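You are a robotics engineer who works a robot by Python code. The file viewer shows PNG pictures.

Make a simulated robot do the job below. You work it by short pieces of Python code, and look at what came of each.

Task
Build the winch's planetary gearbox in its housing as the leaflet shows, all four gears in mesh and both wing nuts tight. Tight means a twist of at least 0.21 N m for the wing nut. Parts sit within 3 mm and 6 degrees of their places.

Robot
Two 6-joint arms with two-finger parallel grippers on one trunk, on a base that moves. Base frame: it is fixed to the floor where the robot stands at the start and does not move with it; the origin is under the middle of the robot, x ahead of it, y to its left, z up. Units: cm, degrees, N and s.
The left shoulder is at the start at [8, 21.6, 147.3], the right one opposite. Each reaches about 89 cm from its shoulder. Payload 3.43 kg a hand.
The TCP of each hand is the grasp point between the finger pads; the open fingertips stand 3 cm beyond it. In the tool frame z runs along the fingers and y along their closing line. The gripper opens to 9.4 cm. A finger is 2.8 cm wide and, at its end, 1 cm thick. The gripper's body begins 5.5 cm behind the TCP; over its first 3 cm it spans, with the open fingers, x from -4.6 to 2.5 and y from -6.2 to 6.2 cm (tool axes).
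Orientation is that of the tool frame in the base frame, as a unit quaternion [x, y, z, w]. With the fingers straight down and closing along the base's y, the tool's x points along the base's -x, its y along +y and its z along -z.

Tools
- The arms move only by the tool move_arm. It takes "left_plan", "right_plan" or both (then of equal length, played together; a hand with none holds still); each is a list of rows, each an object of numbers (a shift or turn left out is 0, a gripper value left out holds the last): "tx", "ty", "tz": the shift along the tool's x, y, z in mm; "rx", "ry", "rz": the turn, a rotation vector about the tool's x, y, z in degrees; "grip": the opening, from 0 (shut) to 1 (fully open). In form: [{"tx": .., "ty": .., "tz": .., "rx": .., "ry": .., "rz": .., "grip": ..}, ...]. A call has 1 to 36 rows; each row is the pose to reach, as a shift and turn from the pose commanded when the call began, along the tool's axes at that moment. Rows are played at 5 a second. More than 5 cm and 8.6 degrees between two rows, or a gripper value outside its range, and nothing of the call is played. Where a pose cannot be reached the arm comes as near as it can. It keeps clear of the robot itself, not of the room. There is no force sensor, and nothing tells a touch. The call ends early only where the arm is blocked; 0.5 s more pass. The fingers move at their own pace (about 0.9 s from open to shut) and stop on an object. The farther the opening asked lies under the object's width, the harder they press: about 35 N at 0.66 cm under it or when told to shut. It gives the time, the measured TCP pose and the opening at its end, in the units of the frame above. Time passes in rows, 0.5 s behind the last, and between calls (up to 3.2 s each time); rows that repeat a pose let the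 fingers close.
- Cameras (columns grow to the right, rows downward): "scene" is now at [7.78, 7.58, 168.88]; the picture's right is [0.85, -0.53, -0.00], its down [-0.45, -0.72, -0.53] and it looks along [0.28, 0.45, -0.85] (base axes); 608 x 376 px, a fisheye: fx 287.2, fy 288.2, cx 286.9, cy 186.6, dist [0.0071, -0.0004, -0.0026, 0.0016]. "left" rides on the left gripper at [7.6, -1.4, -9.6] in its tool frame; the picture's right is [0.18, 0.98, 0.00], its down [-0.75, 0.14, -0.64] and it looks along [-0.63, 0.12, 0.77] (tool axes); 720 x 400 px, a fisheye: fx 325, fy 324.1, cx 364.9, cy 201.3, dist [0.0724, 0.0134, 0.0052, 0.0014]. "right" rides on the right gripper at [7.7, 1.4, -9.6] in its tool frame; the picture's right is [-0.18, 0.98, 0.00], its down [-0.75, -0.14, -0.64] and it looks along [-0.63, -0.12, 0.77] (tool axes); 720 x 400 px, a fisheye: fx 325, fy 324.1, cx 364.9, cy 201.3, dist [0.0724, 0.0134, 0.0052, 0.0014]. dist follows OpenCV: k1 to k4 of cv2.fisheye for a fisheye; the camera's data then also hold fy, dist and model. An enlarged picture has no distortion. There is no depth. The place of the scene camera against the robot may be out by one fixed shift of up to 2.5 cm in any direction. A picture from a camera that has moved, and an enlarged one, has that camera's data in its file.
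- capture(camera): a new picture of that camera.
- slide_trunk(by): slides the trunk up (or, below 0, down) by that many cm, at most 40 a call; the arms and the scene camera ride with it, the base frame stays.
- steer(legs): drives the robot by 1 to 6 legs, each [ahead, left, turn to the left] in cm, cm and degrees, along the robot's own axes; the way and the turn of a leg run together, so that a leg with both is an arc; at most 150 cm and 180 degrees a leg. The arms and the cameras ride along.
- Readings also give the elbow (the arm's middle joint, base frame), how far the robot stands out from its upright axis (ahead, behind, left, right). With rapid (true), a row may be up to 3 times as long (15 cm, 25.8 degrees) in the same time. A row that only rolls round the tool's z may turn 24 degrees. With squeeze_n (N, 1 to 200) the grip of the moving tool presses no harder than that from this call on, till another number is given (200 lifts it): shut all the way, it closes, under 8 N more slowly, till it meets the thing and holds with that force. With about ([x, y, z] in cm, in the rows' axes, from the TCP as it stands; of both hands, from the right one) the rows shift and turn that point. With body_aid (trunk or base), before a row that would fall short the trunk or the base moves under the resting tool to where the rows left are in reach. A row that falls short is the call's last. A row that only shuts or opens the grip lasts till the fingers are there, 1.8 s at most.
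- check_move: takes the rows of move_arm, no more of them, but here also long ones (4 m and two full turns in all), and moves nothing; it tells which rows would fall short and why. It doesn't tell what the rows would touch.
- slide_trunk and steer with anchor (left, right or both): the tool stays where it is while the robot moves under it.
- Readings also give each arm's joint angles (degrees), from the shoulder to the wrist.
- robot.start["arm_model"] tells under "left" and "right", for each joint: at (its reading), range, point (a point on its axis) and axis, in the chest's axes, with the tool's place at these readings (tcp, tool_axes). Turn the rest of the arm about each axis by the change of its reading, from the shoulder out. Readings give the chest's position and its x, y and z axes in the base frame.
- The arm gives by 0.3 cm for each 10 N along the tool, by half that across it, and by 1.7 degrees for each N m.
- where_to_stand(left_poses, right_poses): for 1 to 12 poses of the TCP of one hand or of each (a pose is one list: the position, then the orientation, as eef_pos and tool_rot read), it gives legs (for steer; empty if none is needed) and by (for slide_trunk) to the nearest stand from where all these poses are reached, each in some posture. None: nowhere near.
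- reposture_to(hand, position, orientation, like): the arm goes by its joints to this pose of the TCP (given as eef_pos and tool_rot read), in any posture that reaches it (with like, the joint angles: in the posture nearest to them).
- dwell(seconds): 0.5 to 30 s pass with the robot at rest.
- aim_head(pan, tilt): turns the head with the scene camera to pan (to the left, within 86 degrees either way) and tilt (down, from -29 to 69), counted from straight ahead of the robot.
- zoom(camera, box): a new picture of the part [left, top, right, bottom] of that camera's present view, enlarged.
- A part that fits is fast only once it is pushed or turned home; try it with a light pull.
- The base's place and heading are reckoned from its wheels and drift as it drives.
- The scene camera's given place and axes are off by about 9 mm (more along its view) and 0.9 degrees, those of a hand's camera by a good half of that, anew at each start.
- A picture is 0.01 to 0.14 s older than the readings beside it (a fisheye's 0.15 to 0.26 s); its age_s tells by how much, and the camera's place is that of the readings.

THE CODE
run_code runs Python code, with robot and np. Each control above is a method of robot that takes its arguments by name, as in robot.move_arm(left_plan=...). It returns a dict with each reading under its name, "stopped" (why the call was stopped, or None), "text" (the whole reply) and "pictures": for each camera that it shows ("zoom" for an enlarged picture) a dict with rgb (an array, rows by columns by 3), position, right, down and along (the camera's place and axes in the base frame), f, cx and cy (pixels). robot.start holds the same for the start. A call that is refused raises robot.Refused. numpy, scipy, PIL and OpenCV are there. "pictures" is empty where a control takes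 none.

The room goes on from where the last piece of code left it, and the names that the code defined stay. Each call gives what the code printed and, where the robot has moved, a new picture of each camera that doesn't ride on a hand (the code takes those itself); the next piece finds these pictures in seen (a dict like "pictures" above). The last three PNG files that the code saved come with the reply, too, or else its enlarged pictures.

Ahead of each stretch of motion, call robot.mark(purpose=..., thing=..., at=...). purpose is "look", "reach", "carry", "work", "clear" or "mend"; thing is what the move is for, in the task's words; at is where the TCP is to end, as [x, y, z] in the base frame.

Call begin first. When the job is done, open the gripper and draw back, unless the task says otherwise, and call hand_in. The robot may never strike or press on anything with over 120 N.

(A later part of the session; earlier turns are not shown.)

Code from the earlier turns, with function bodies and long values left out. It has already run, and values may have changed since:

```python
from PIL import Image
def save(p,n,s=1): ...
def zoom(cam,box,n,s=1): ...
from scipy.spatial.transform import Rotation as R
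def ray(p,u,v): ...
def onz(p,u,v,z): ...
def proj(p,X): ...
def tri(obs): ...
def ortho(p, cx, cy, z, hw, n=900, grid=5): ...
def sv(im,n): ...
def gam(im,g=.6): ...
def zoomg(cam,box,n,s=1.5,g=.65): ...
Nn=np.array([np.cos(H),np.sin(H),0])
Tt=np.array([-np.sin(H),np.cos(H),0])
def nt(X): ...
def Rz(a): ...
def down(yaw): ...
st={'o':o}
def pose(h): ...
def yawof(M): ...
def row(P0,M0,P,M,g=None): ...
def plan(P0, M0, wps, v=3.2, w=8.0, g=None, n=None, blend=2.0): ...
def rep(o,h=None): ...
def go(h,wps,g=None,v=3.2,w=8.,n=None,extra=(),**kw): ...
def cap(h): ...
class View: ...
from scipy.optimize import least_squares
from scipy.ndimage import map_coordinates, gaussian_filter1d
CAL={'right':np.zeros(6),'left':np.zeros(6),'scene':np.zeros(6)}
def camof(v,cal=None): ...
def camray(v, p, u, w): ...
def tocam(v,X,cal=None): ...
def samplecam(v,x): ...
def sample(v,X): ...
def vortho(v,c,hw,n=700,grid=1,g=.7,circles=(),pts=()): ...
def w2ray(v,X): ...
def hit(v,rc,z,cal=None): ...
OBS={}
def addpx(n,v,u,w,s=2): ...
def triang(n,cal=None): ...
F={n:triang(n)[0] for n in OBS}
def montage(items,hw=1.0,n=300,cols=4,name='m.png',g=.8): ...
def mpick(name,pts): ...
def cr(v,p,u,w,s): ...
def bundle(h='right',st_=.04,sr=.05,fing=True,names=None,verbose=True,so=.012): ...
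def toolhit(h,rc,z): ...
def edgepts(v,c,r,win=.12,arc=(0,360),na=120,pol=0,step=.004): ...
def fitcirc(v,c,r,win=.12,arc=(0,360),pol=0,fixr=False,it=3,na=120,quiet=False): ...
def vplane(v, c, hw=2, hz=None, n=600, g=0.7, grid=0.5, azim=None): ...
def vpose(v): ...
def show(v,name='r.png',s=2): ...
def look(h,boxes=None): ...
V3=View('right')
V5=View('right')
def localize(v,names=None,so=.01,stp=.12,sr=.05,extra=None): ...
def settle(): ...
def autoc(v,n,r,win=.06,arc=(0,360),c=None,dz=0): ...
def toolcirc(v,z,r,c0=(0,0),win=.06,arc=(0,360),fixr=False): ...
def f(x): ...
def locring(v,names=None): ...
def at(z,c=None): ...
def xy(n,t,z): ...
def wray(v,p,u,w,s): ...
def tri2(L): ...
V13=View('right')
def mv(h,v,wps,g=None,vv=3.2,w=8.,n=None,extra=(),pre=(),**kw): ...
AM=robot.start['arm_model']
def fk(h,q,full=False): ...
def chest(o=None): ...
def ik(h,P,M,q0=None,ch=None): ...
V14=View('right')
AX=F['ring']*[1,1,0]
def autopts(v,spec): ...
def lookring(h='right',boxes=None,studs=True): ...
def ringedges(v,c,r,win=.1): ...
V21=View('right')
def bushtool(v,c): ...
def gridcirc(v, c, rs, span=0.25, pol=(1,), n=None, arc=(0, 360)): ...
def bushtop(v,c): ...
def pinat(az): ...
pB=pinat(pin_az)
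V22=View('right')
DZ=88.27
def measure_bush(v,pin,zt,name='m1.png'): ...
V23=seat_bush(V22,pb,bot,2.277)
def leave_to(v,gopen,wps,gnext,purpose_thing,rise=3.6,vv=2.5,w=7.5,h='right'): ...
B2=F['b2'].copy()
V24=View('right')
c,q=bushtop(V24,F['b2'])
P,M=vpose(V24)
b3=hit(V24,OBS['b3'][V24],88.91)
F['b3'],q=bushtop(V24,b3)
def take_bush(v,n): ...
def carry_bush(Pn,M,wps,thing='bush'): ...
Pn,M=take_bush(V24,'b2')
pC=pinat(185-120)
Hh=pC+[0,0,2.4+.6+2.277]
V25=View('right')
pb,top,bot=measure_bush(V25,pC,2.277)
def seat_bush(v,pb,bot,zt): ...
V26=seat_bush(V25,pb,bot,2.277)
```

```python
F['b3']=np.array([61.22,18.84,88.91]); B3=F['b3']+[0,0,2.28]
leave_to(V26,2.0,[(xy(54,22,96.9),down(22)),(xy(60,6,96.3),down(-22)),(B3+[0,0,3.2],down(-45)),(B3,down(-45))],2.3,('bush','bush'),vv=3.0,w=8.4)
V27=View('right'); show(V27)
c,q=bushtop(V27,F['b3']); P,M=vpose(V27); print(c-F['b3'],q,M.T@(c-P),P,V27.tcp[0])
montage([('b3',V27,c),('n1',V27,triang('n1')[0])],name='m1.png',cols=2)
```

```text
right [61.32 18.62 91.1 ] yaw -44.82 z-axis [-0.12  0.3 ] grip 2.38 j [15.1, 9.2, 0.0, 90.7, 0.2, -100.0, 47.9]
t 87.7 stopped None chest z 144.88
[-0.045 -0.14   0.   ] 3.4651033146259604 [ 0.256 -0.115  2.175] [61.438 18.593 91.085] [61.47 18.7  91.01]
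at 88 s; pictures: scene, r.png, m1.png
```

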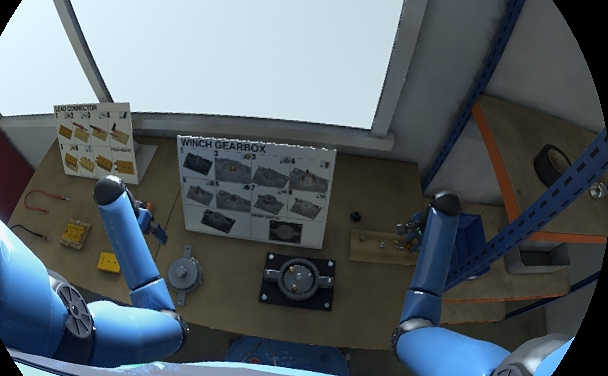

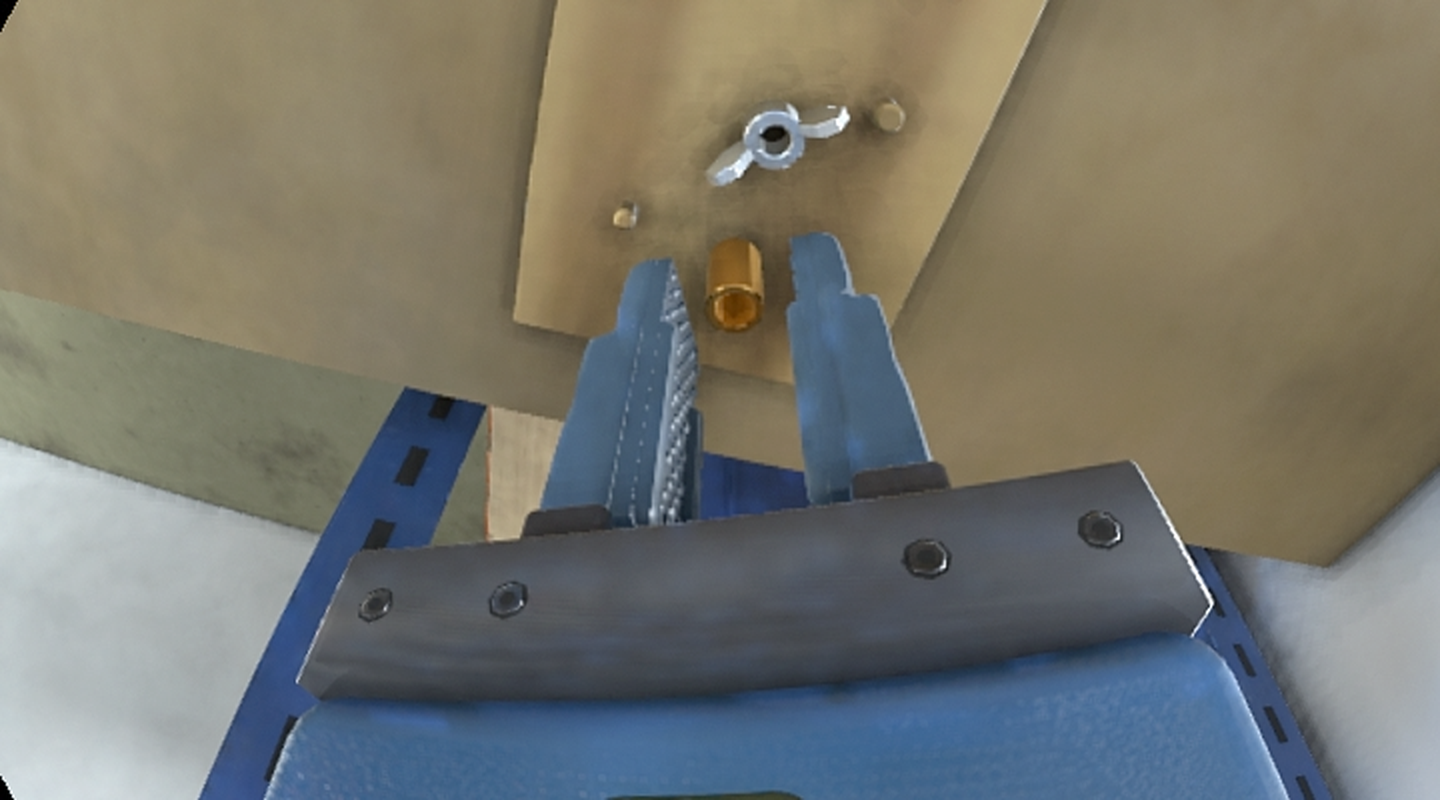

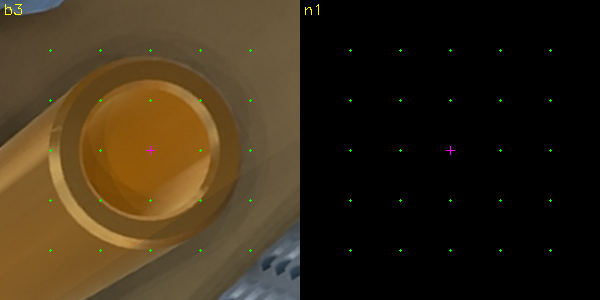

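```python
F['b3']=c.copy()
Pn,M=take_bush(V27,'b3')
pA=pinat(65.6-120); Hh=pA+[0,0,2.4+.6+2.277]
carry_bush(Pn,M,[(Pn+[-1.0,1.5,3.9],M),(xy(55,15,97.2),M),(Hh+[.8,-1.5,1.1],M),(Hh,M)])
V28=View('right'); show(V28); locring(V28,[])
pb,top,bot=measure_bush(V28,pA,2.277)
```

```text
in tool [ 0.256 -0.115  2.175]
right [61.11 18.77 91.22] yaw -44.82 z-axis [-0.17  0.19] grip 1.22 j [14.9, 8.8, 0.0, 91.3, 0.1, -100.2, 48.0]
t 90.3 stopped None chest z 144.88
right [39.71 43.33 96.01] yaw -44.82 z-axis [-0.06  0.15] grip 1.23 j [-35.6, -2.4, 0.0, 113.3, 0.1, -110.8, 98.7]
t 94.3 stopped None chest z 144.88
loc d [-0.087  0.225 -0.038  0.016  0.007  0.001] sd [0.016 0.016 0.007] cost 3.4 TCP [39.716 43.239 95.965] yaw -44.83 tilt [-0.015  0.14 ] reading [39.72 43.3  96.01]
ring pts 134
[20 20  9  0  0 10 20 20 21  1  0 13]
pin [39.82  42.996 88.27 ] 2.466546207365405 r 2.9876136296848137 az -55.40300082334327 | top [-0.035 -0.     2.277] 4.180830017210865 bot [-0.035 -0.007  4.627] 3.0823175660030824
pin - bush bottom [ 0.085 -0.224]
at 95 s; pictures: scene, r.png, m1.png
```

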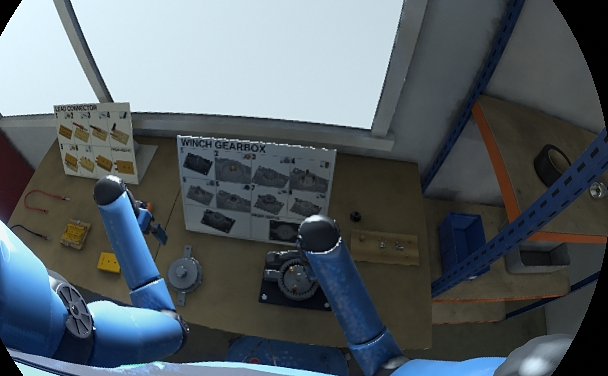

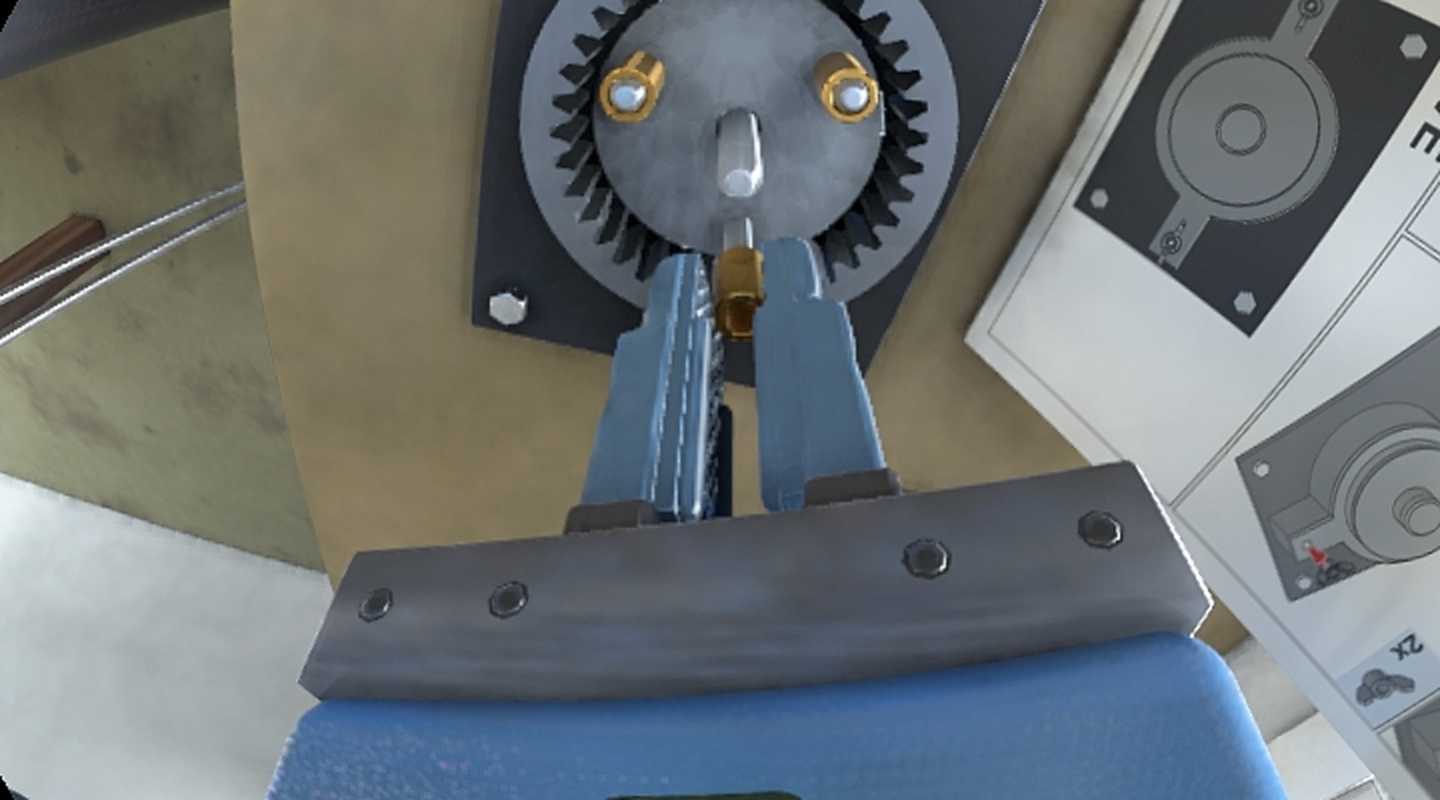

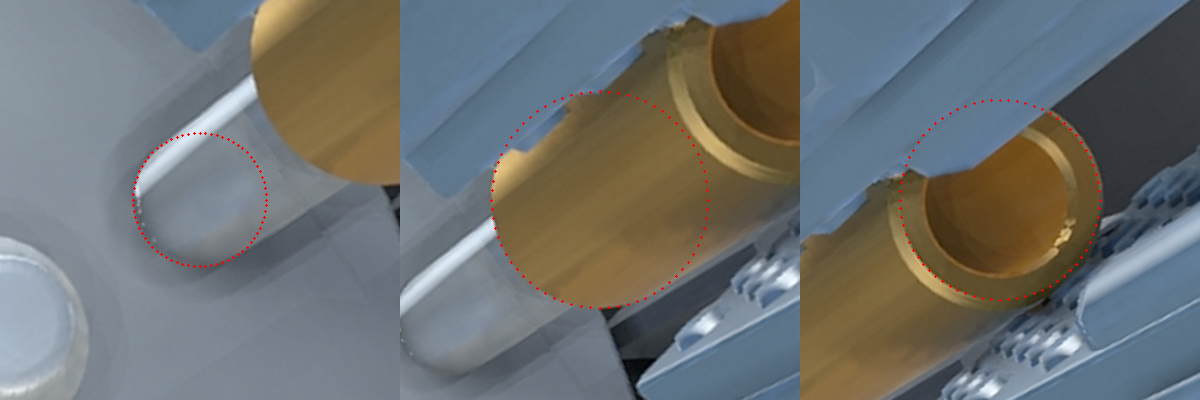

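```python
V29=seat_bush(V28,pb,bot,2.277)
# leaflet and window sill from several hand views
for n,L in dict(leafBR=[(V24,1247,318),(V25,474,332),(V28,965,341),(V21,1232,66)],plateBR=[(V21,1213,518),(V14,1195,277),(V13,289,493),(V5,265,474)],fin=[(V21,1381,442),(V14,1318,321)],sillLow=[(V3,128,580),(V25,138,713)],sillTop=[(V3,70,668),(V25,106,777)],leafBL=[(V25,1219,545)]).items():
    if len(L)>1:
        X,e=tri2([wray(v,v.p,a,b,2) for v,a,b in L]); print(n,nt(X),e)
    else: v,a,b=L[0]; print(n,nt(hit(v,cr(v,v.p,a,b,2),86.3)))
S3=cap('scene'); Image.fromarray(gam(S3['rgb'])).resize((1520,940),Image.LANCZOS).save('s.png')
```

```text
right [39.91 43.01 92.9 ] yaw -44.82 z-axis [-0.06  0.15] grip 1.23 j [-35.1, -3.4, 0.0, 108.8, 0.1, -105.3, 98.1]
t 96.7 stopped None chest z 144.89
loc d [-0.067  0.069 -0.067  0.008 -0.    -0.   ] sd [0.014 0.014 0.007] cost 1.1 TCP [39.904 43.08  92.937] yaw -44.79 tilt [0.067 0.105] reading [39.91 43.01 92.9 ]
ring pts 126
[20 20  9  0  0  4 20 20 19  0  0 14]
top in tool [-0.046 -0.004  2.277] world [39.937 43.049 90.66 ]
leafBR [61.304 24.966 86.322] [0.06, 0.03, 0.03, 0.07]
plateBR [80.419 24.885 86.137] [0.13, 0.07, 0.04, 0.08]
fin [79.34  33.078 86.341] [0.1, 0.1]
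sillLow [90.955  5.03  92.841] [3.14, 3.14]
sillTop [92.64   4.58  96.825] [3.34, 3.34]
leafBL [61.286 66.929 86.3  ]
at 97 s; pictures: scene, z1.png, s.png
```

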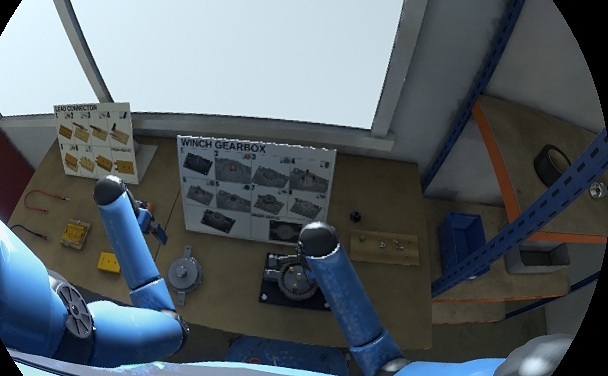

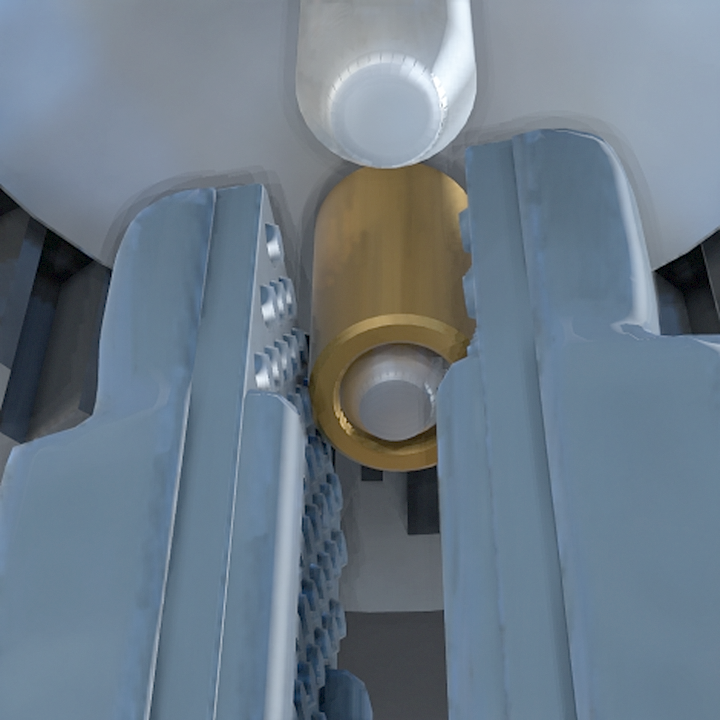

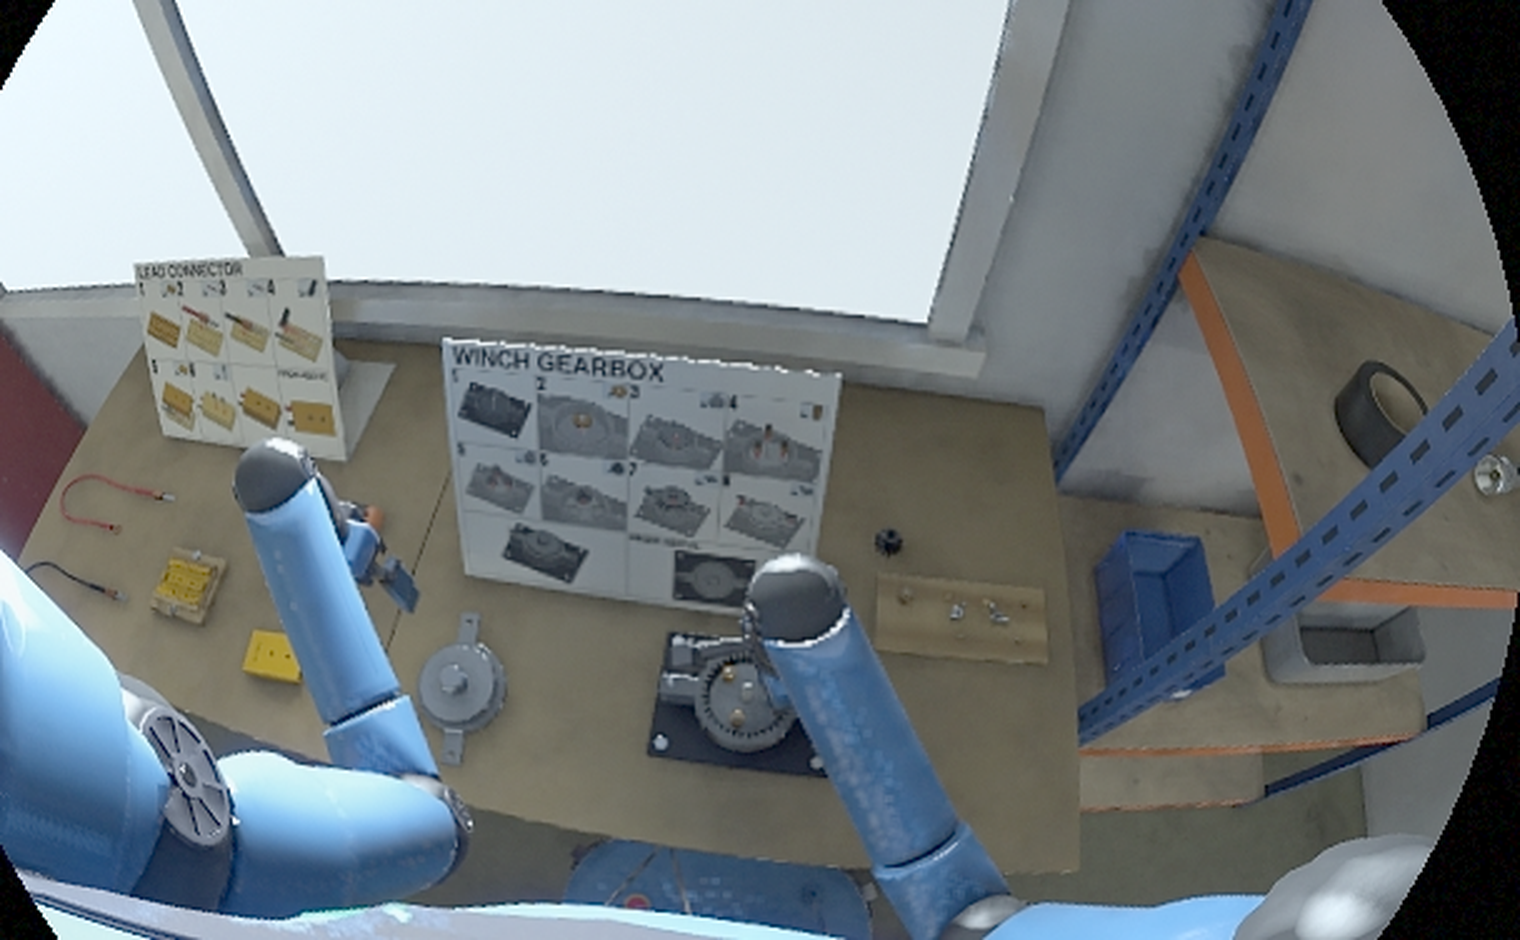

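```python
def crop(v,u0,v0,u1,v1,s=5):
    jj,ii=np.meshgrid(np.arange((u1-u0)*s),np.arange((v1-v0)*s)); p=v.p
    x=(u0+jj/s-p['cx'])/p['f']; y=(v0+ii/s-p['cy'])/p['fy']; rd=np.hypot(x,y); th=rd.copy(); k=p['dist']
    for _ in range(8): th-=(th*(1+k[0]*th**2+k[1]*th**4+k[2]*th**6+k[3]*th**8)-rd)/(1+3*k[0]*th**2+5*k[1]*th**4+7*k[2]*th**6+9*k[3]*th**8)
    d=np.stack([np.sin(th)*x/rd,np.sin(th)*y/rd,np.cos(th)],-1)
    return gam(samplecam(v,d).clip(0,255),.9)
sv(np.hstack([crop(V3,0,250,150,400,4),crop(V25,0,250,150,400,4)]),'o1.png')
VS=View('scene',False,[])
pts=[(F['boltD'],(660,742)),(F['sun']-[0,0,.3],(888,541)),(xy(61.3,66.93,86.3),(466,574)),(xy(99.3,-9.7,85.9),(1044,407)),(F['boltB'],(678,641)),(F['washer'],(905,596))]
for i,(X,(a,b)) in enumerate(pts): F['s%d'%i]=X; OBS['s%d'%i]={}; addpx('s%d'%i,VS,a,b,2.5)
def res(c):
    C,A=camof(VS,c); return np.concatenate([c[:3]/1.5,c[3:]/.8]+[np.cross((F['s%d'%i]-C)@A,OBS['s%d'%i][VS])/.25 for i in range(len(pts))])
s=least_squares(res,np.zeros(6)); CAL['scene']=s.x; print(s.x,s.cost)
def onplane(v,a,b,sc,axis,val):
    C,d=wray(v,v.p,a,b,sc); return nt(C+d*(val-C@axis)/(d@axis))
print('top R',onplane(VS,841,374,2.5,Tt,24.95),'top L',onplane(VS,443,338,2.5,Tt,66.93))
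for n,a in dict(l2BR=(346,460),l2plate=(395,363),l2BL=(165,437),screwdr=(376,516),benchcorner=(1079,869)).items(): print(n,nt(hit(VS,cr(VS,VS.p,*a,2.5),86.2)))
for nn in (93,95,97): print(nn,onplane(VS,978,376,2.5,Nn,nn),onplane(VS,985,352,2.5,Nn,nn),'|',onplane(V3,128,580,2,Nn,nn),onplane(V3,70,668,2,Nn,nn),'|',onplane(V25,138,713,2,Nn,nn),onplane(V25,106,777,2,Nn,nn))
```

```text
[ 1.07  -1.044  1.561 -0.155 -0.199 -0.674] 3.449750249494855
top R [ 77.921  24.95  111.849] top L [ 76.899  66.93  112.653]
l2BR [75.35 91.74 86.2 ]
l2plate [93.979 91.222 86.2  ]
l2BL [ 74.552 132.285  86.2  ]
screwdr [67.343 82.946 86.2  ]
benchcorner [ 33.892 -10.207  86.2  ]
93 [93.     5.173 97.795] [ 93.      5.588 102.41 ] | [93.     3.877 88.915] [93.     3.832 93.396] | [93.     5.375 95.454] [ 93.      5.411 100.069]
95 [95.     4.347 95.61 ] [ 95.      4.776 100.373] | [95.     3.677 88.214] [95.     3.629 92.971] | [95.     4.354 94.999] [95.     4.391 99.808]
97 [97.     3.522 93.426] [97.     3.964 98.336] | [97.     3.477 87.514] [97.     3.426 92.545] | [97.     3.333 94.545] [97.     3.371 99.548]
at 97 s; pictures: o1.png
```

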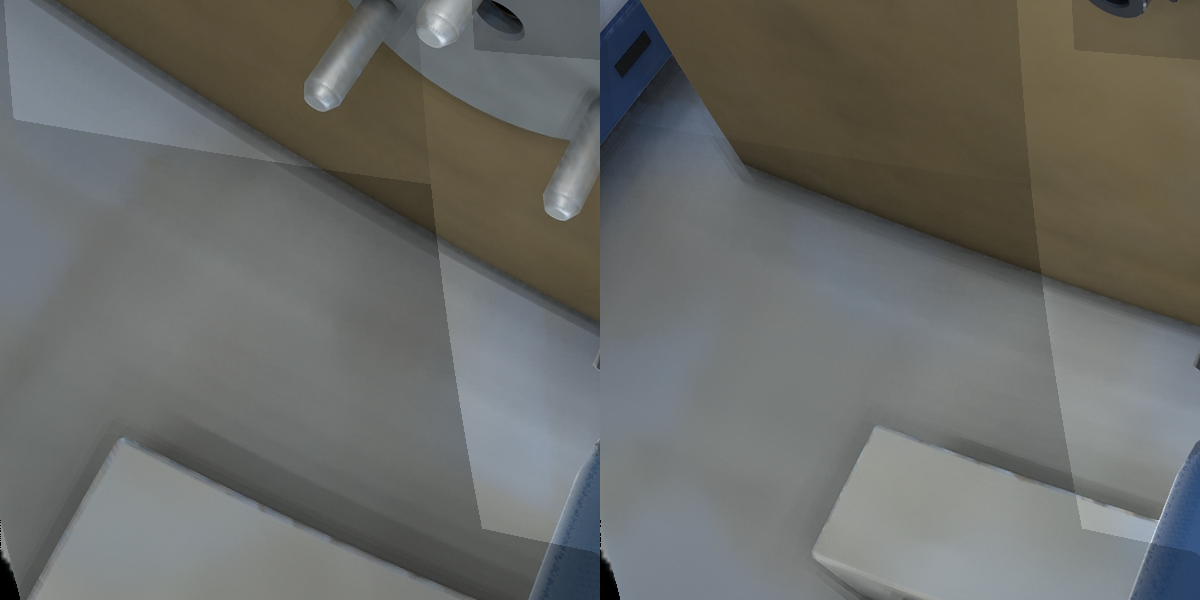

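```python
from scipy.spatial import cKDTree
def boxpts(x,y,z,s=.8):
    gx,gy,gz=[np.linspace(a,b,max(2,int((b-a)/s)+1)) for a,b in (x,y,z)]
    G=np.stack(np.meshgrid(gx,gy,gz,indexing='ij'),-1); m=np.zeros(G.shape[:3],bool); m[[0,-1]]=1; m[:,[0,-1]]=1; m[:,:,[0,-1]]=1
    return G[m]
def w_(Q): return Q[:,:1]*Nn+Q[:,1:2]*Tt+Q[:,2:3]*np.array([0,0,1.])
def leaf(n0,n1,t0,t1,fins,z1=112.5):
    u=np.linspace(0,1,45); t=np.arange(t0,t1+.1,.7); U,T=np.meshgrid(u,np.r_[t,t1])
    L=[np.stack([n0+U*(n1-n0),T,86.2+U*(z1-86.2)],-1).reshape(-1,3)]
    for tf in fins:
        for a in np.linspace(0,1,40):
            ns=np.linspace(n0+a*(n1-n0),n1+1.5*(1-a),25); L.append(np.stack([ns,0*ns+tf,0*ns+86.2+a*(z1-86.2)],1))
    return np.vstack(L)
OB={'leaf':leaf(61.3,77.9,24.9,67,[33.1,58.9]),'leaf2':leaf(75,92,91.3,133,[99.5]),'sill':boxpts((95.5,99),(4,130),(94.8,99.8)),
 'wall':np.vstack([boxpts((99.2,99.3),(-12,130),(86,135),1.2),boxpts((96.8,97),(4,130),(99.8,135),1.2)]),'post':boxpts((51,58),(-20,-13.5),(80,150),1.2),
 'shelf':boxpts((51,99),(-20,-13.5),(122,134),1.5),'sun':boxpts((71.4,74.9),(13.4,17),(86,88.6),.5),'board':boxpts((58,69),(-7,17),(86,88.4)),
 'housing':np.vstack([boxpts((45.2,56.4),(25,36.2),(86,89.8)),boxpts((50.4,51.3),(30.1,31.1),(89,92.6),.4),boxpts((50.5,51.2),(22,22.8),(89,91.4),.4),boxpts((50.5,51.2),(38.4,39.2),(89,91.4),.4)]),
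 'cover':boxpts((40,53),(56,69),(86,91)),'drv':boxpts((64,70),(80,102),(86,89))}
TREES={k:cKDTree(w_(v)) for k,v in OB.items()}
rail=[toolhit('right',cr(V28,V28.p,a,b,2),z) for a,b,z in [(300,682,-8.3),(1212,603,-8.3),(357,553,-5.5),(1133,461,-5.5)]]; print(np.array(rail))
def handpts(h,g):
    e=max(4.9,g/2+1.6); sy=1 if h=='right' else -1
    return np.vstack([boxpts((-4.6,2.5),(-e,e),(-8.5,-5.5)),boxpts((-4.8,3),(-5,5),(-14,-8.5)),boxpts((6.2,11.5),(sy*1.6-2.3,sy*1.6+2.3),(-14,-8.3)),
      boxpts((-1.4,1.4),(g/2,g/2+1.5),(-5.5,1.5),.5),boxpts((-1.4,1.4),(-g/2-1.5,-g/2),(-5.5,1.5),.5),boxpts((-1.4,1.4),(g/2,g/2+1),(1.5,3.1),.5),boxpts((-1.4,1.4),(-g/2-1,-g/2),(1.5,3.1),.5)])
def clear(h,q,ch,g=3.,held=None,skip=()):
    Cc,Ac=ch; P,M,pts,_=fk(h,q,True); P=Cc+Ac@P; M=Ac@M; pts=Cc+pts@Ac.T
    S=[]
    for a,b,r_ in [(pts[1],pts[3],6.),(pts[3],pts[4],5.),(pts[4],pts[5],4.5),(pts[5],pts[5],5.3),(pts[5],pts[6],4.7)]:
        for u in np.linspace(0,1,14): S.append(np.r_[a+u*(b-a),r_])
    S=np.array(S); Hh=P+handpts(h,g)@M.T
    if held is not None: Hh=np.vstack([Hh,P+held@M.T])
    out={}
    for k,T in TREES.items():
        if k in skip: continue
        out[k]=min((T.query(S[:,:3])[0]-S[:,3]).min(),T.query(Hh)[0].min())
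    out['table']=min((S[:,2]-S[:,3]).min(),Hh[:,2].min())-85.9
    return out
def tilt(phi,th):  # phi: world azimuth of the fingers, th: lean from vertical
    p,t=np.radians([phi,th]); z=np.array([np.sin(t)*np.cos(p),np.sin(t)*np.sin(p),-np.cos(t)]); x=np.array([np.cos(t)*np.cos(p),np.cos(t)*np.sin(p),np.sin(t)])
    return np.stack([x,np.cross(z,x),z],1)
def tcp_for(face,M,lift=.12,fw=.1):  # face: centre of the gear's upper tooth face
    f=M[:,2]*[1,1,0]; f/=np.linalg.norm(f)
    return face+[0,0,lift]-fw*f-M@np.array([-1.4,0,3.08])
for n in ('p1','p2'): F[n]=triang(n)[0]
F['p3']=hit(V14,OBS['p3'][V14],F['p2'][2]); print([(F[n],nt(F[n])) for n in ('p1','p2','p3')])
Cc,Ac=chest()
for h,n,phs in [('right','p1',(55,65,75)),('right','p2',(65,72,80)),('left','p3',(-55,-65,-75))]:
  for ph in phs:
    for th in (40,50,56):
        M=tilt(ph+19,th); P=tcp_for(F[n]-[0,0,1],M); ch=(np.r_[Cc[:2],136.],Ac)
        q0=[0,40,0,50,50,-70,90] if h=='right' else [20,40,0,50,50,-70,-90]
        best=None
        for q4 in (50,-50):
            q0[4]=q4; q,e=ik(h,P,M,q0,ch)
            if best is None or e<best[1]-1e-3: best=(q,e)
        q,e=best; c=clear(h,q,ch,skip=('housing',)); k=sorted(c,key=c.get)[:3]
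        print(n,ph,th,np.round(q),'e %.1f'%e,[(a,round(c[a],1)) for a in k])
```

```text
[[ 4.251 -2.561 -8.3  ]
 [ 4.267  3.476 -8.3  ]
 [ 2.368 -4.661 -5.5  ]
 [ 2.389  4.692 -5.5  ]]
[(array([72.348, 52.598, 88.635]), array([85.531, 26.178, 88.635])), (array([69.797, 63.027, 88.679]), array([86.514, 36.87 , 88.679])), (array([59.84 , 86.805, 88.679]), array([84.841, 62.594, 88.679]))]
p1 55 40 [ -7.  30.   0.  67.  31. -71. 128.] e 0.0 [('table', np.float64(1.8)), ('leaf', np.float64(4.5)), ('sun', np.float64(6.6))]
p1 55 50 [ -4.  26.   0.  68.  41. -65. 121.] e 0.0 [('table', np.float64(1.8)), ('sun', np.float64(4.7)), ('leaf', np.float64(5.6))]
p1 55 56 [ -3.  25.   0.  68.  49. -61. 115.] e 0.0 [('table', np.float64(1.8)), ('sun', np.float64(3.5)), ('leaf', np.float64(6.4))]
p1 65 40 [ -5.  34.   0.  60.  35. -75. 116.] e 0.0 [('table', np.float64(1.8)), ('leaf', np.float64(5.8)), ('sun', np.float64(6.1))]
p1 65 50 [ -3.  31.   0.  60.  46. -71. 109.] e 0.0 [('table', np.float64(1.8)), ('sun', np.float64(4.4)), ('leaf', np.float64(6.4))]
p1 65 56 [ -1.  30.   0.  58.  54. -69. 104.] e 0.0 [('table', np.float64(1.8)), ('sun', np.float64(3.2)), ('leaf', np.float64(6.5))]
p1 75 40 [ -4.  39.   0.  51.  38. -78. 105.] e 0.0 [('table', np.float64(1.8)), ('sun', np.float64(5.9)), ('sill', np.float64(5.9))]
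p1 75 50 [ -1.  38.   0.  49.  50. -76.  97.] e 0.0 [('table', np.float64(1.8)), ('sun', np.float64(4.7)), ('sill', np.float64(6.3))]
p1 75 56 [  0.  38.   0.  45.  57. -74.  92.] e 0.0 [('table', np.float64(1.8)), ('sun', np.float64(4.0)), ('leaf', np.float64(6.5))]
p2 65 40 [-16.  40.   0.  49.  33. -65. 122.] e 0.0 [('leaf', np.float64(-2.0)), ('table', np.float64(1.9)), ('sill', np.float64(5.7))]
p2 65 50 [-14.  37.   0.  51.  44. -60. 114.] e 0.0 [('leaf', np.float64(0.4)), ('table', np.float64(1.9)), ('sill', np.float64(6.3))]
p2 65 56 [-12.  35.   0.  50.  52. -58. 108.] e 0.0 [('leaf', np.float64(0.3)), ('table', np.float64(1.9)), ('sill', np.float64(6.7))]
p2 72 40 [-15.  45.   0.  41.  36. -67. 113.] e 0.0 [('leaf', np.float64(-1.2)), ('table', np.float64(1.9)), ('sill', np.float64(5.2))]
p2 72 50 [-12.  41.   0.  42.  48. -63. 105.] e 0.0 [('leaf', np.float64(1.1)), ('table', np.float64(1.9)), ('sill', np.float64(5.6))]
p2 72 56 [-11.  40.   0.  40.  56. -62.  98.] e 0.0 [('leaf', np.float64(1.1)), ('table', np.float64(1.9)), ('sill', np.float64(5.9))]
p2 80 40 [-14.  52.   0.  27.  40. -67. 101.] e 0.0 [('leaf', np.float64(-0.6)), ('table', np.float64(1.9)), ('sill', np.float64(4.6))]
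p2 80 50 [-11.  51.   0.  24.  53. -65.  91.] e 0.0 [('table', np.float64(1.9)), ('leaf', np.float64(2.0)), ('sill', np.float64(4.9))]
p2 80 56 [-10.  55.   0.  12.  62. -62.  80.] e 0.1 [('table', np.float64(1.9)), ('leaf', np.float64(1.9)), ('sill', np.float64(5.1))]
p3 -55 40 [  24.   36.    0.   57.   39.  -85. -259.] e 0.0 [('leaf', np.float64(0.9)), ('table', np.float64(1.9)), ('wall', np.float64(7.4))]
p3 -55 50 [  27.   35.    0.   53.   50.  -82. -266.] e 0.0 [('table', np.float64(1.9)), ('leaf', np.float64(3.0)), ('sill', np.float64(8.8))]
p3 -55 56 [  29.   36.    0.   49.   56.  -81. -270.] e 0.0 [('table', np.float64(1.9)), ('leaf', np.float64(3.7)), ('cover', np.float64(8.3))]
p3 -65 40 [  24.   42.    0.   46.   40.  -88. -270.] e 0.0 [('leaf', np.float64(1.3)), ('table', np.float64(1.9)), ('sill', np.float64(7.3))]
p3 -65 50 [  27.   44.    0.   38.   50.  -86. -278.] e 0.0 [('table', np.float64(1.9)), ('leaf', np.float64(3.4)), ('sill', np.float64(8.0))]
p3 -65 56 [  29.   47.    0.   28.   56.  -84. -284.] e 0.0 [('table', np.float64(1.9)), ('leaf', np.float64(3.8)), ('drv', np.float64(8.2))]
p3 -75 40 [ 24.  51.   0.  29.  40. -87.  77.] e 0.0 [('leaf', np.float64(1.5)), ('table', np.float64(1.9)), ('sill', np.float64(6.6))]
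p3 -75 50 [ 27.  57.   0.  12.  49. -83.  67.] e 0.7 [('table', np.float64(2.1)), ('leaf', np.float64(3.4)), ('sill', np.float64(7.5))]
p3 -75 56 [ 28.  55.   0.  12.  54. -84.  65.] e 1.5 [('table', np.float64(2.3)), ('leaf', np.float64(3.1)), ('leaf2', np.float64(7.9))]
at 97 s; pictures: none, as the robot has not moved
```

```python
montage([(n,v,F[n]) for n in ['p1','p2'] for v in (V5,V14,V21)]+[('p1',V13,F['p1']),('p3',V14,F['p3'])],hw=1.3,name='m1.png',cols=4)
sv(np.hstack([vplane(V21,F['p1']-[0,0,1.3],2.3,2.6),vplane(V14,F['p1']-[0,0,1.3],2.3,2.6)]),'o1.png')
def polar(v,c,r,na=1440):
    a=np.radians(np.arange(na)*360/na); return sample(v,np.asarray(c,float)+r*np.stack([np.cos(a),np.sin(a),0*a],1)).mean(1)
def ringphase(v,arc,r=4.55):
    I=polar(v,F['ring'],r); a=np.arange(1440)/4; m=((a-arc[0])%360)<(arc[1]-arc[0])
    I=I-gaussian_filter1d(I,60,mode='wrap'); z=(I[m]*np.exp(1j*np.radians(36*a[m]))).sum()
    return (np.degrees(np.angle(z))/36)%10
for v,arcs in [(V28,[(100,170),(170,240),(20,100)]),(V25,[(150,220),(280,350)]),(V22,[(60,130),(230,300)])]:
    print([round(ringphase(v,a),2) for a in arcs])
sv(vortho(V28,F['ring'],6,1000,0),'o2.png')
```

```text
[np.float64(3.93), np.float64(3.7), np.float64(3.71)]
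[np.float64(3.91), np.float64(3.62)]
[np.float64(4.04), np.float64(3.81)]
at 97 s; pictures: m1.png, o1.png, o2.png
```

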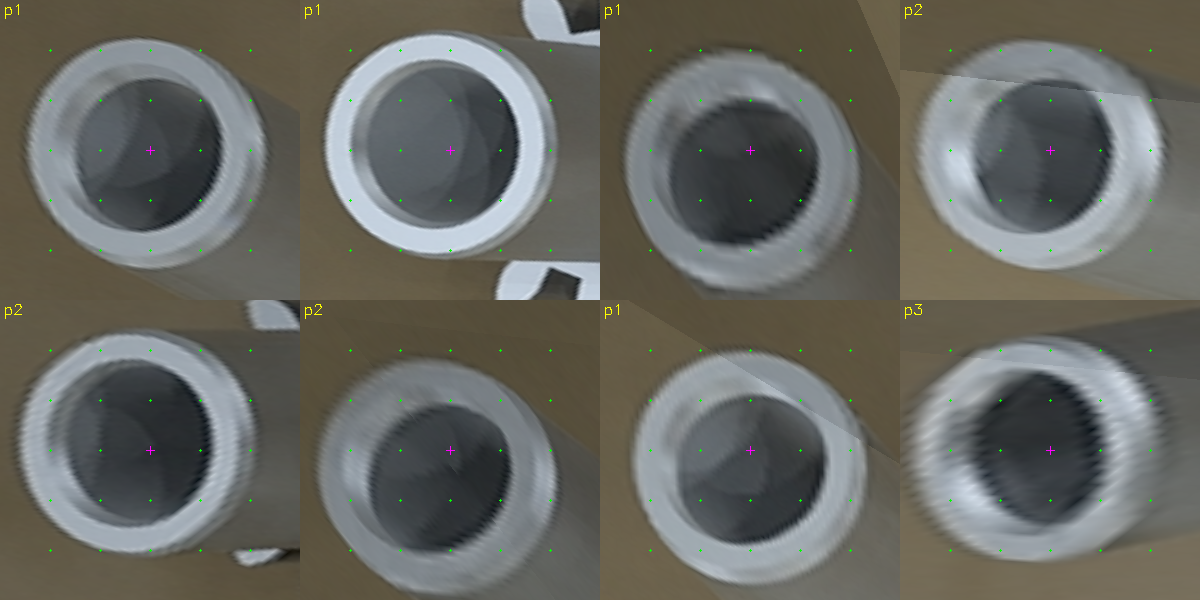

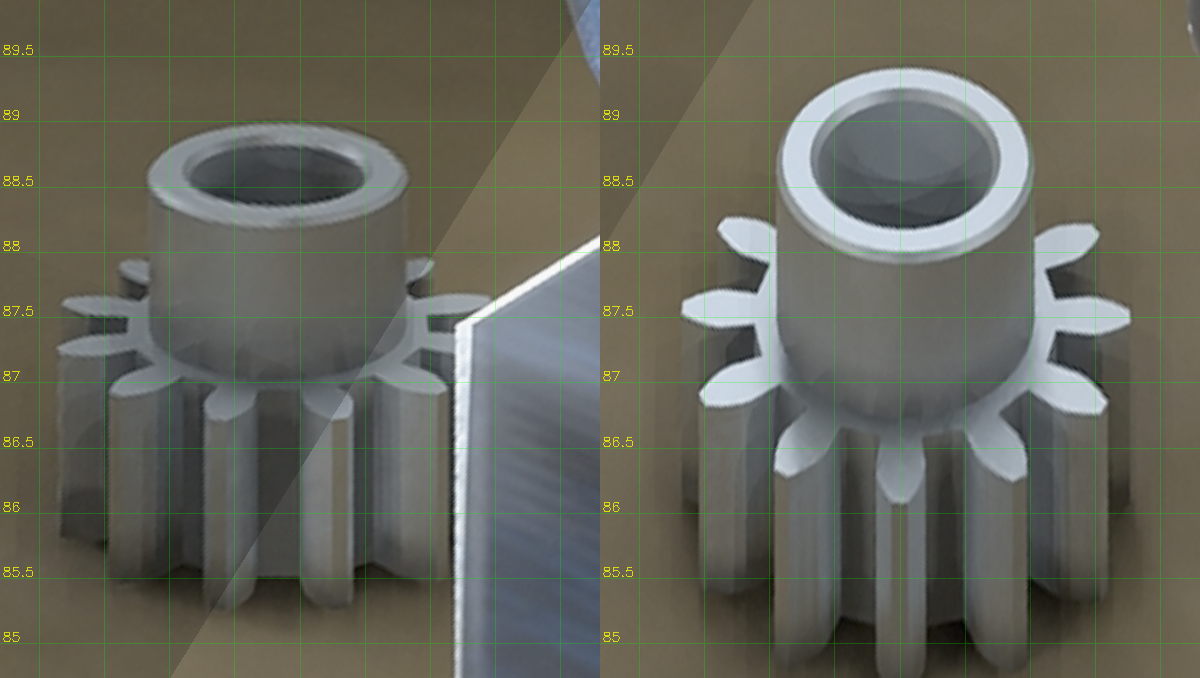

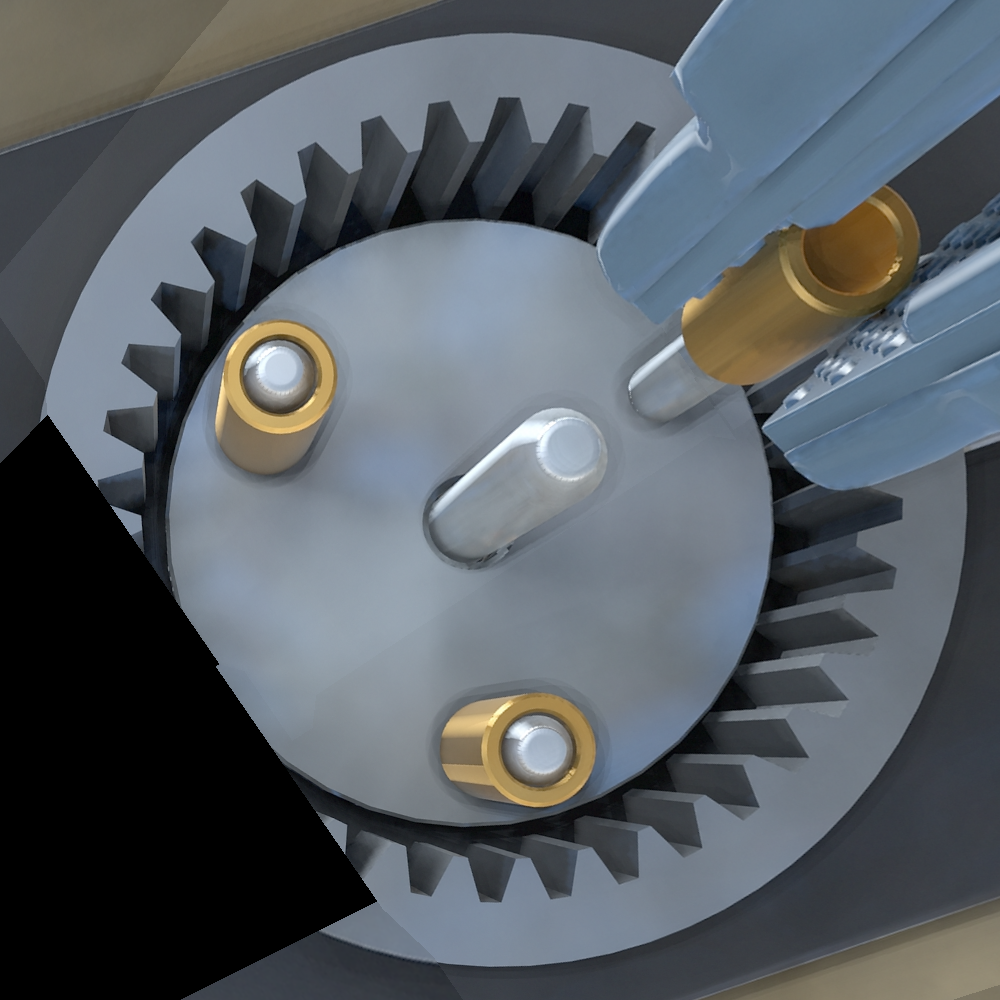

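```python
from scipy.interpolate import PchipInterpolator
mpick('m1.png',[(138,149),(436,143),(738,166),(1031,150),(131,443),(431,470),(745,463),(1028,447)])
for n in ('p1','p2'): F[n]=triang(n)[0]; print(n,triang(n))
PT=88.62; FACE=87.42
F['p3']=hit(V14,OBS['p3'][V14],F['p2'][2]); print(nt(F['p3']))
def phth(M):
    th=np.degrees(np.arccos(np.clip(-M[2,2],-1,1))); return np.degrees(np.arctan2(M[0,1],-M[1,1]))+180-180,th
def phof(M): return np.degrees(np.arctan2(M[0,1],-M[1,1]))
print(phof(tilt(80,50)),phof(down(-45)))
def spline(P0,M0,wps,v=3.2,w=7.5,N=None,ph0=None):
    # wps: (P,phi,theta), phi unwrapped; returns list of (P,M)
    p0=phof(M0) if ph0 is None else ph0; p0+=360*np.round((wps[0][1]-p0)/360); t0=np.degrees(np.arcsin(M0[2,0]))
    K=np.array([np.r_[P0,p0,t0]]+[np.r_[p,a,b] for p,a,b in wps]); D=np.diff(K,axis=0)
    S=np.r_[0,np.cumsum(np.maximum(np.maximum(np.linalg.norm(D[:,:3],axis=1)/v,np.hypot(D[:,3],D[:,4])/w),.3))]
    f=PchipInterpolator(S,K); N=N or int(np.ceil(S[-1]+1.2)); sp=np.ones(N)
    if N>=4: sp[0]=.5; sp[-1]=.4; sp[-2]=.85
    Q=f(np.cumsum(sp)/sp.sum()*S[-1]); E=tilt(p0,t0).T@M0; ev=R.from_matrix(E).as_rotvec()
    return [(q[:3],tilt(q[3],q[4])@R.from_rotvec(ev*(1-(i+1)/N)).as_matrix()) for i,q in enumerate(Q)]
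def audit(h,poses,ch=None,g=3.,held=None,skip=(),q0=None,verbose=False):
    ch=ch or chest(); q=np.array(st['o'][h+'_joint angles'] if q0 is None else q0,float); worst={}; Q=[]; rg=np.array(AM[h]['range']); bad=[]
    for i,(P,M) in enumerate(poses):
        q,e=ik(h,P,M,q,ch); Q.append(q); c=clear(h,q,ch,g,held,skip)
        if e>.05 or (q<rg[:,0]-.01).any() or (q>rg[:,1]+.01).any(): bad.append((i,np.round(q),round(e,1)))
        for k,val in c.items():
            if val<worst.get(k,(99,))[0]: worst[k]=(round(float(val),1),i)
        if verbose: print(i,nt(P),np.round(q),{k:round(float(x),1) for k,x in c.items() if x<4})
    Q=np.array(Q); print(h,len(poses),'rows; near:',{k:x for k,x in worst.items() if x[0]<6},'bad',bad,'max dq',np.round(abs(np.diff(Q,axis=0)).max(0)) if len(Q)>1 else '','end',np.round(q))
    return q
Cc,Ac=chest(); DT=11.
M1=tilt(65+19,48); G1=tcp_for(at(FACE,F['p1']),M1)
M3=tilt(-60+19,50); G3=tcp_for(at(FACE,F['p3']),M3)
PR,MR=vpose(V29); PL,ML=pose('left'); up=np.array([0,0,DT])
wR=[(PR+[0,0,3.6],135,0),(xy(55,20,98.5),120,18),(xy(66,13,102),102,34),(xy(79,15,104.5),90,44),(G1+up+[0,0,4],84,48)]
wL=[(xy(60,78,98),-135+360,10),(xy(72,80,101.5),-90+360,28),(xy(82,75,104.5),-55+360,44),(G3+up+[0,0,5],-41+360,50)]
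pr=spline(PR,MR,wR); pl=spline(PL,ML,wL); N=max(len(pr),len(pl)); pr=spline(PR,MR,wR,N=N); pl=spline(PL,ML,wL,N=N)
qR=audit('right',pr,g=3.2); qL=audit('left',pl,g=3.2)
for h,q in (('right',qR),('left',qL)):
    for d in (0,4,8,DT): 
        c=clear(h,q,(Cc-[0,0,d],Ac),3.2); print(h,d,{k:round(float(x),1) for k,x in c.items() if x<6})
ch2=(Cc-up,Ac)
print(ik('right',G1,M1,qR,ch2),ik('left',G3,M3,qL,ch2))
for ph in (60,75,90):
    Mx=tilt(ph+19,48); audit('right',[(tcp_for(at(z,pA),Mx),Mx) for z in (93.5,89.8)]+[(tcp_for(at(z,pB),Mx),Mx) for z in (93.5,89.8)],ch2,q0=qR,skip=('housing',))
for ph in (-45,-60,-105):
    Mx=tilt(ph+19,50); audit('left',[(tcp_for(at(z,pC),Mx),Mx) for z in (93.5,89.8)],ch2,q0=qL,skip=('housing',))
```

```text
p1 (array([72.42 , 52.844, 88.538]), array([0.029, 0.007, 0.023, 0.031]))
p2 (array([69.855, 63.474, 88.559]), array([0.035, 0.028, 0.022]))
[84.98  63.153 88.559]
80.0 135.0
right 21 rows; near: {'leaf': (1.7, 20), 'housing': (1.3, 0), 'table': (5.6, 0)} bad [] max dq [9. 4. 0. 5. 7. 4. 2.] end [ -3.  32.   0.  70.  42. -79. 118.]
left 21 rows; near: {'leaf': (0.2, 20), 'cover': (4.6, 0)} bad [(1, array([  37.,    9.,    0.,  104.,   -2., -116.,  -28.]), np.float64(0.0)), (2, array([  37.,   13.,    0.,   98.,   -2., -117.,  -21.]), np.float64(0.0)), (3, array([  37.,   17.,    0.,   92.,   -2., -117.,  -14.]), np.float64(0.0)), (4, array([  37.,   22.,    0.,   85.,   -1., -118.,   -7.]), np.float64(0.0)), (5, array([  37.,   26.,    0.,   78.,    0., -118.,    0.]), np.float64(0.0)), (6, array([  37.,   31.,    0.,   71.,    2., -118.,    7.]), np.float64(0.0)), (7, array([  37.,   36.,    0.,   63.,    5., -117.,   15.]), np.float64(0.0)), (8, array([  37.,   41.,    0.,   54.,    8., -116.,   22.]), np.float64(0.0)), (12, array([ 37.,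  63.,   0.,  12.,  24., -98.,  45.]), np.float64(0.2)), (13, array([ 37.,  63.,   0.,  12.,  29., -96.,  52.]), np.float64(0.6)), (14, array([ 37.,  63.,   0.,  12.,  34., -94.,  58.]), np.float64(0.8)), (15, array([ 36.,  63.,   0.,  12.,  38., -92.,  63.]), np.float64(0.8)), (16, array([ 35.,  62.,   0.,  12.,  42., -90.,  68.]), np.float64(0.5)), (17, array([ 34.,  69.,   0.,  -3.,  46., -81.,  65.]), np.float64(0.0)), (18, array([ 31.,  77.,   0., -20.,  52., -72.,  61.]), np.float64(0.0)), (19, array([ 29.,  81.,   0., -30.,  57., -65.,  58.]), np.float64(0.0)), (20, array([ 28.,  82.,   0., -35.,  60., -63.,  57.]), np.float64(0.0))] max dq [ 2.  7.  0. 17.  5. 10.  7.] end [ 28.  82.   0. -35.  60. -63.  57.]
right 0 {'leaf': 1.7}
right 4 {'leaf': 2.8}
right 8 {'leaf': 4.3}
right 11.0 {'leaf': 5.5, 'table': 5.6}
left 0 {'leaf': 0.2}
left 4 {'leaf': 0.4}
left 8 {'leaf': 1.4}
left 11.0 {'leaf': 2.5}
(array([ -3.371,  31.803,   0.   ,  63.599,  43.342, -73.815, 113.163]), np.float64(2.2976642708144218e-14)) (array([ 27.84 ,  73.716,   0.   , -24.433,  58.931, -63.273,  57.945]), np.float64(1.1514460961201278e-12))
right 4 rows; near: {'table': (4.0, 1)} bad [] max dq [15.  2.  0.  8. 10.  7. 16.] end [-29. -29.   0. 137.  25. -67. 147.]
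right 4 rows; near: {'table': (4.0, 1)} bad [] max dq [12.  3.  0.  9.  5.  6. 12.] end [-19. -23.   0. 134.  39. -81. 128.]
right 4 rows; near: {'board': (5.5, 1), 'table': (4.0, 1)} bad [] max dq [ 9.  3.  0. 10.  2.  5. 11.] end [-15. -16.   0. 129.  46. -95. 116.]
left 2 rows; near: {'table': (4.0, 1)} bad [(0, array([ -24.,   86.,    0., -117.,  164.,  -79.,  -10.]), np.float64(0.0)), (1, array([ -24.,   81.,    0., -111.,  164.,  -79.,  -10.]), np.float64(0.0))] max dq [0. 6. 0. 6. 0. 0. 0.] end [ -24.   81.    0. -111.  164.  -79.  -10.]
left 2 rows; near: {'table': (4.0, 1)} bad [(0, array([ -12.,   89.,    0., -114.,  143.,  -68.,  -19.]), np.float64(0.0)), (1, array([ -12.,   83.,    0., -108.,  143.,  -69.,  -19.]), np.float64(0.0))] max dq [0. 6. 0. 6. 0. 0. 0.] end [ -12.   83.    0. -108.  143.  -69.  -19.]
left 2 rows; near: {'leaf': (4.8, 1), 'table': (4.0, 1)} bad [(0, array([ -4.,  96.,   0., -96.,  79., -50.,   1.]), np.float64(0.0)), (1, array([ -4.,  90.,   0., -91.,  80., -50.,  -0.]), np.float64(0.0))] max dq [0. 6. 0. 5. 1. 0. 1.] end [ -4.  90.   0. -91.  80. -50.  -0.]
at 97 s; pictures: none, as the robot has not moved
```

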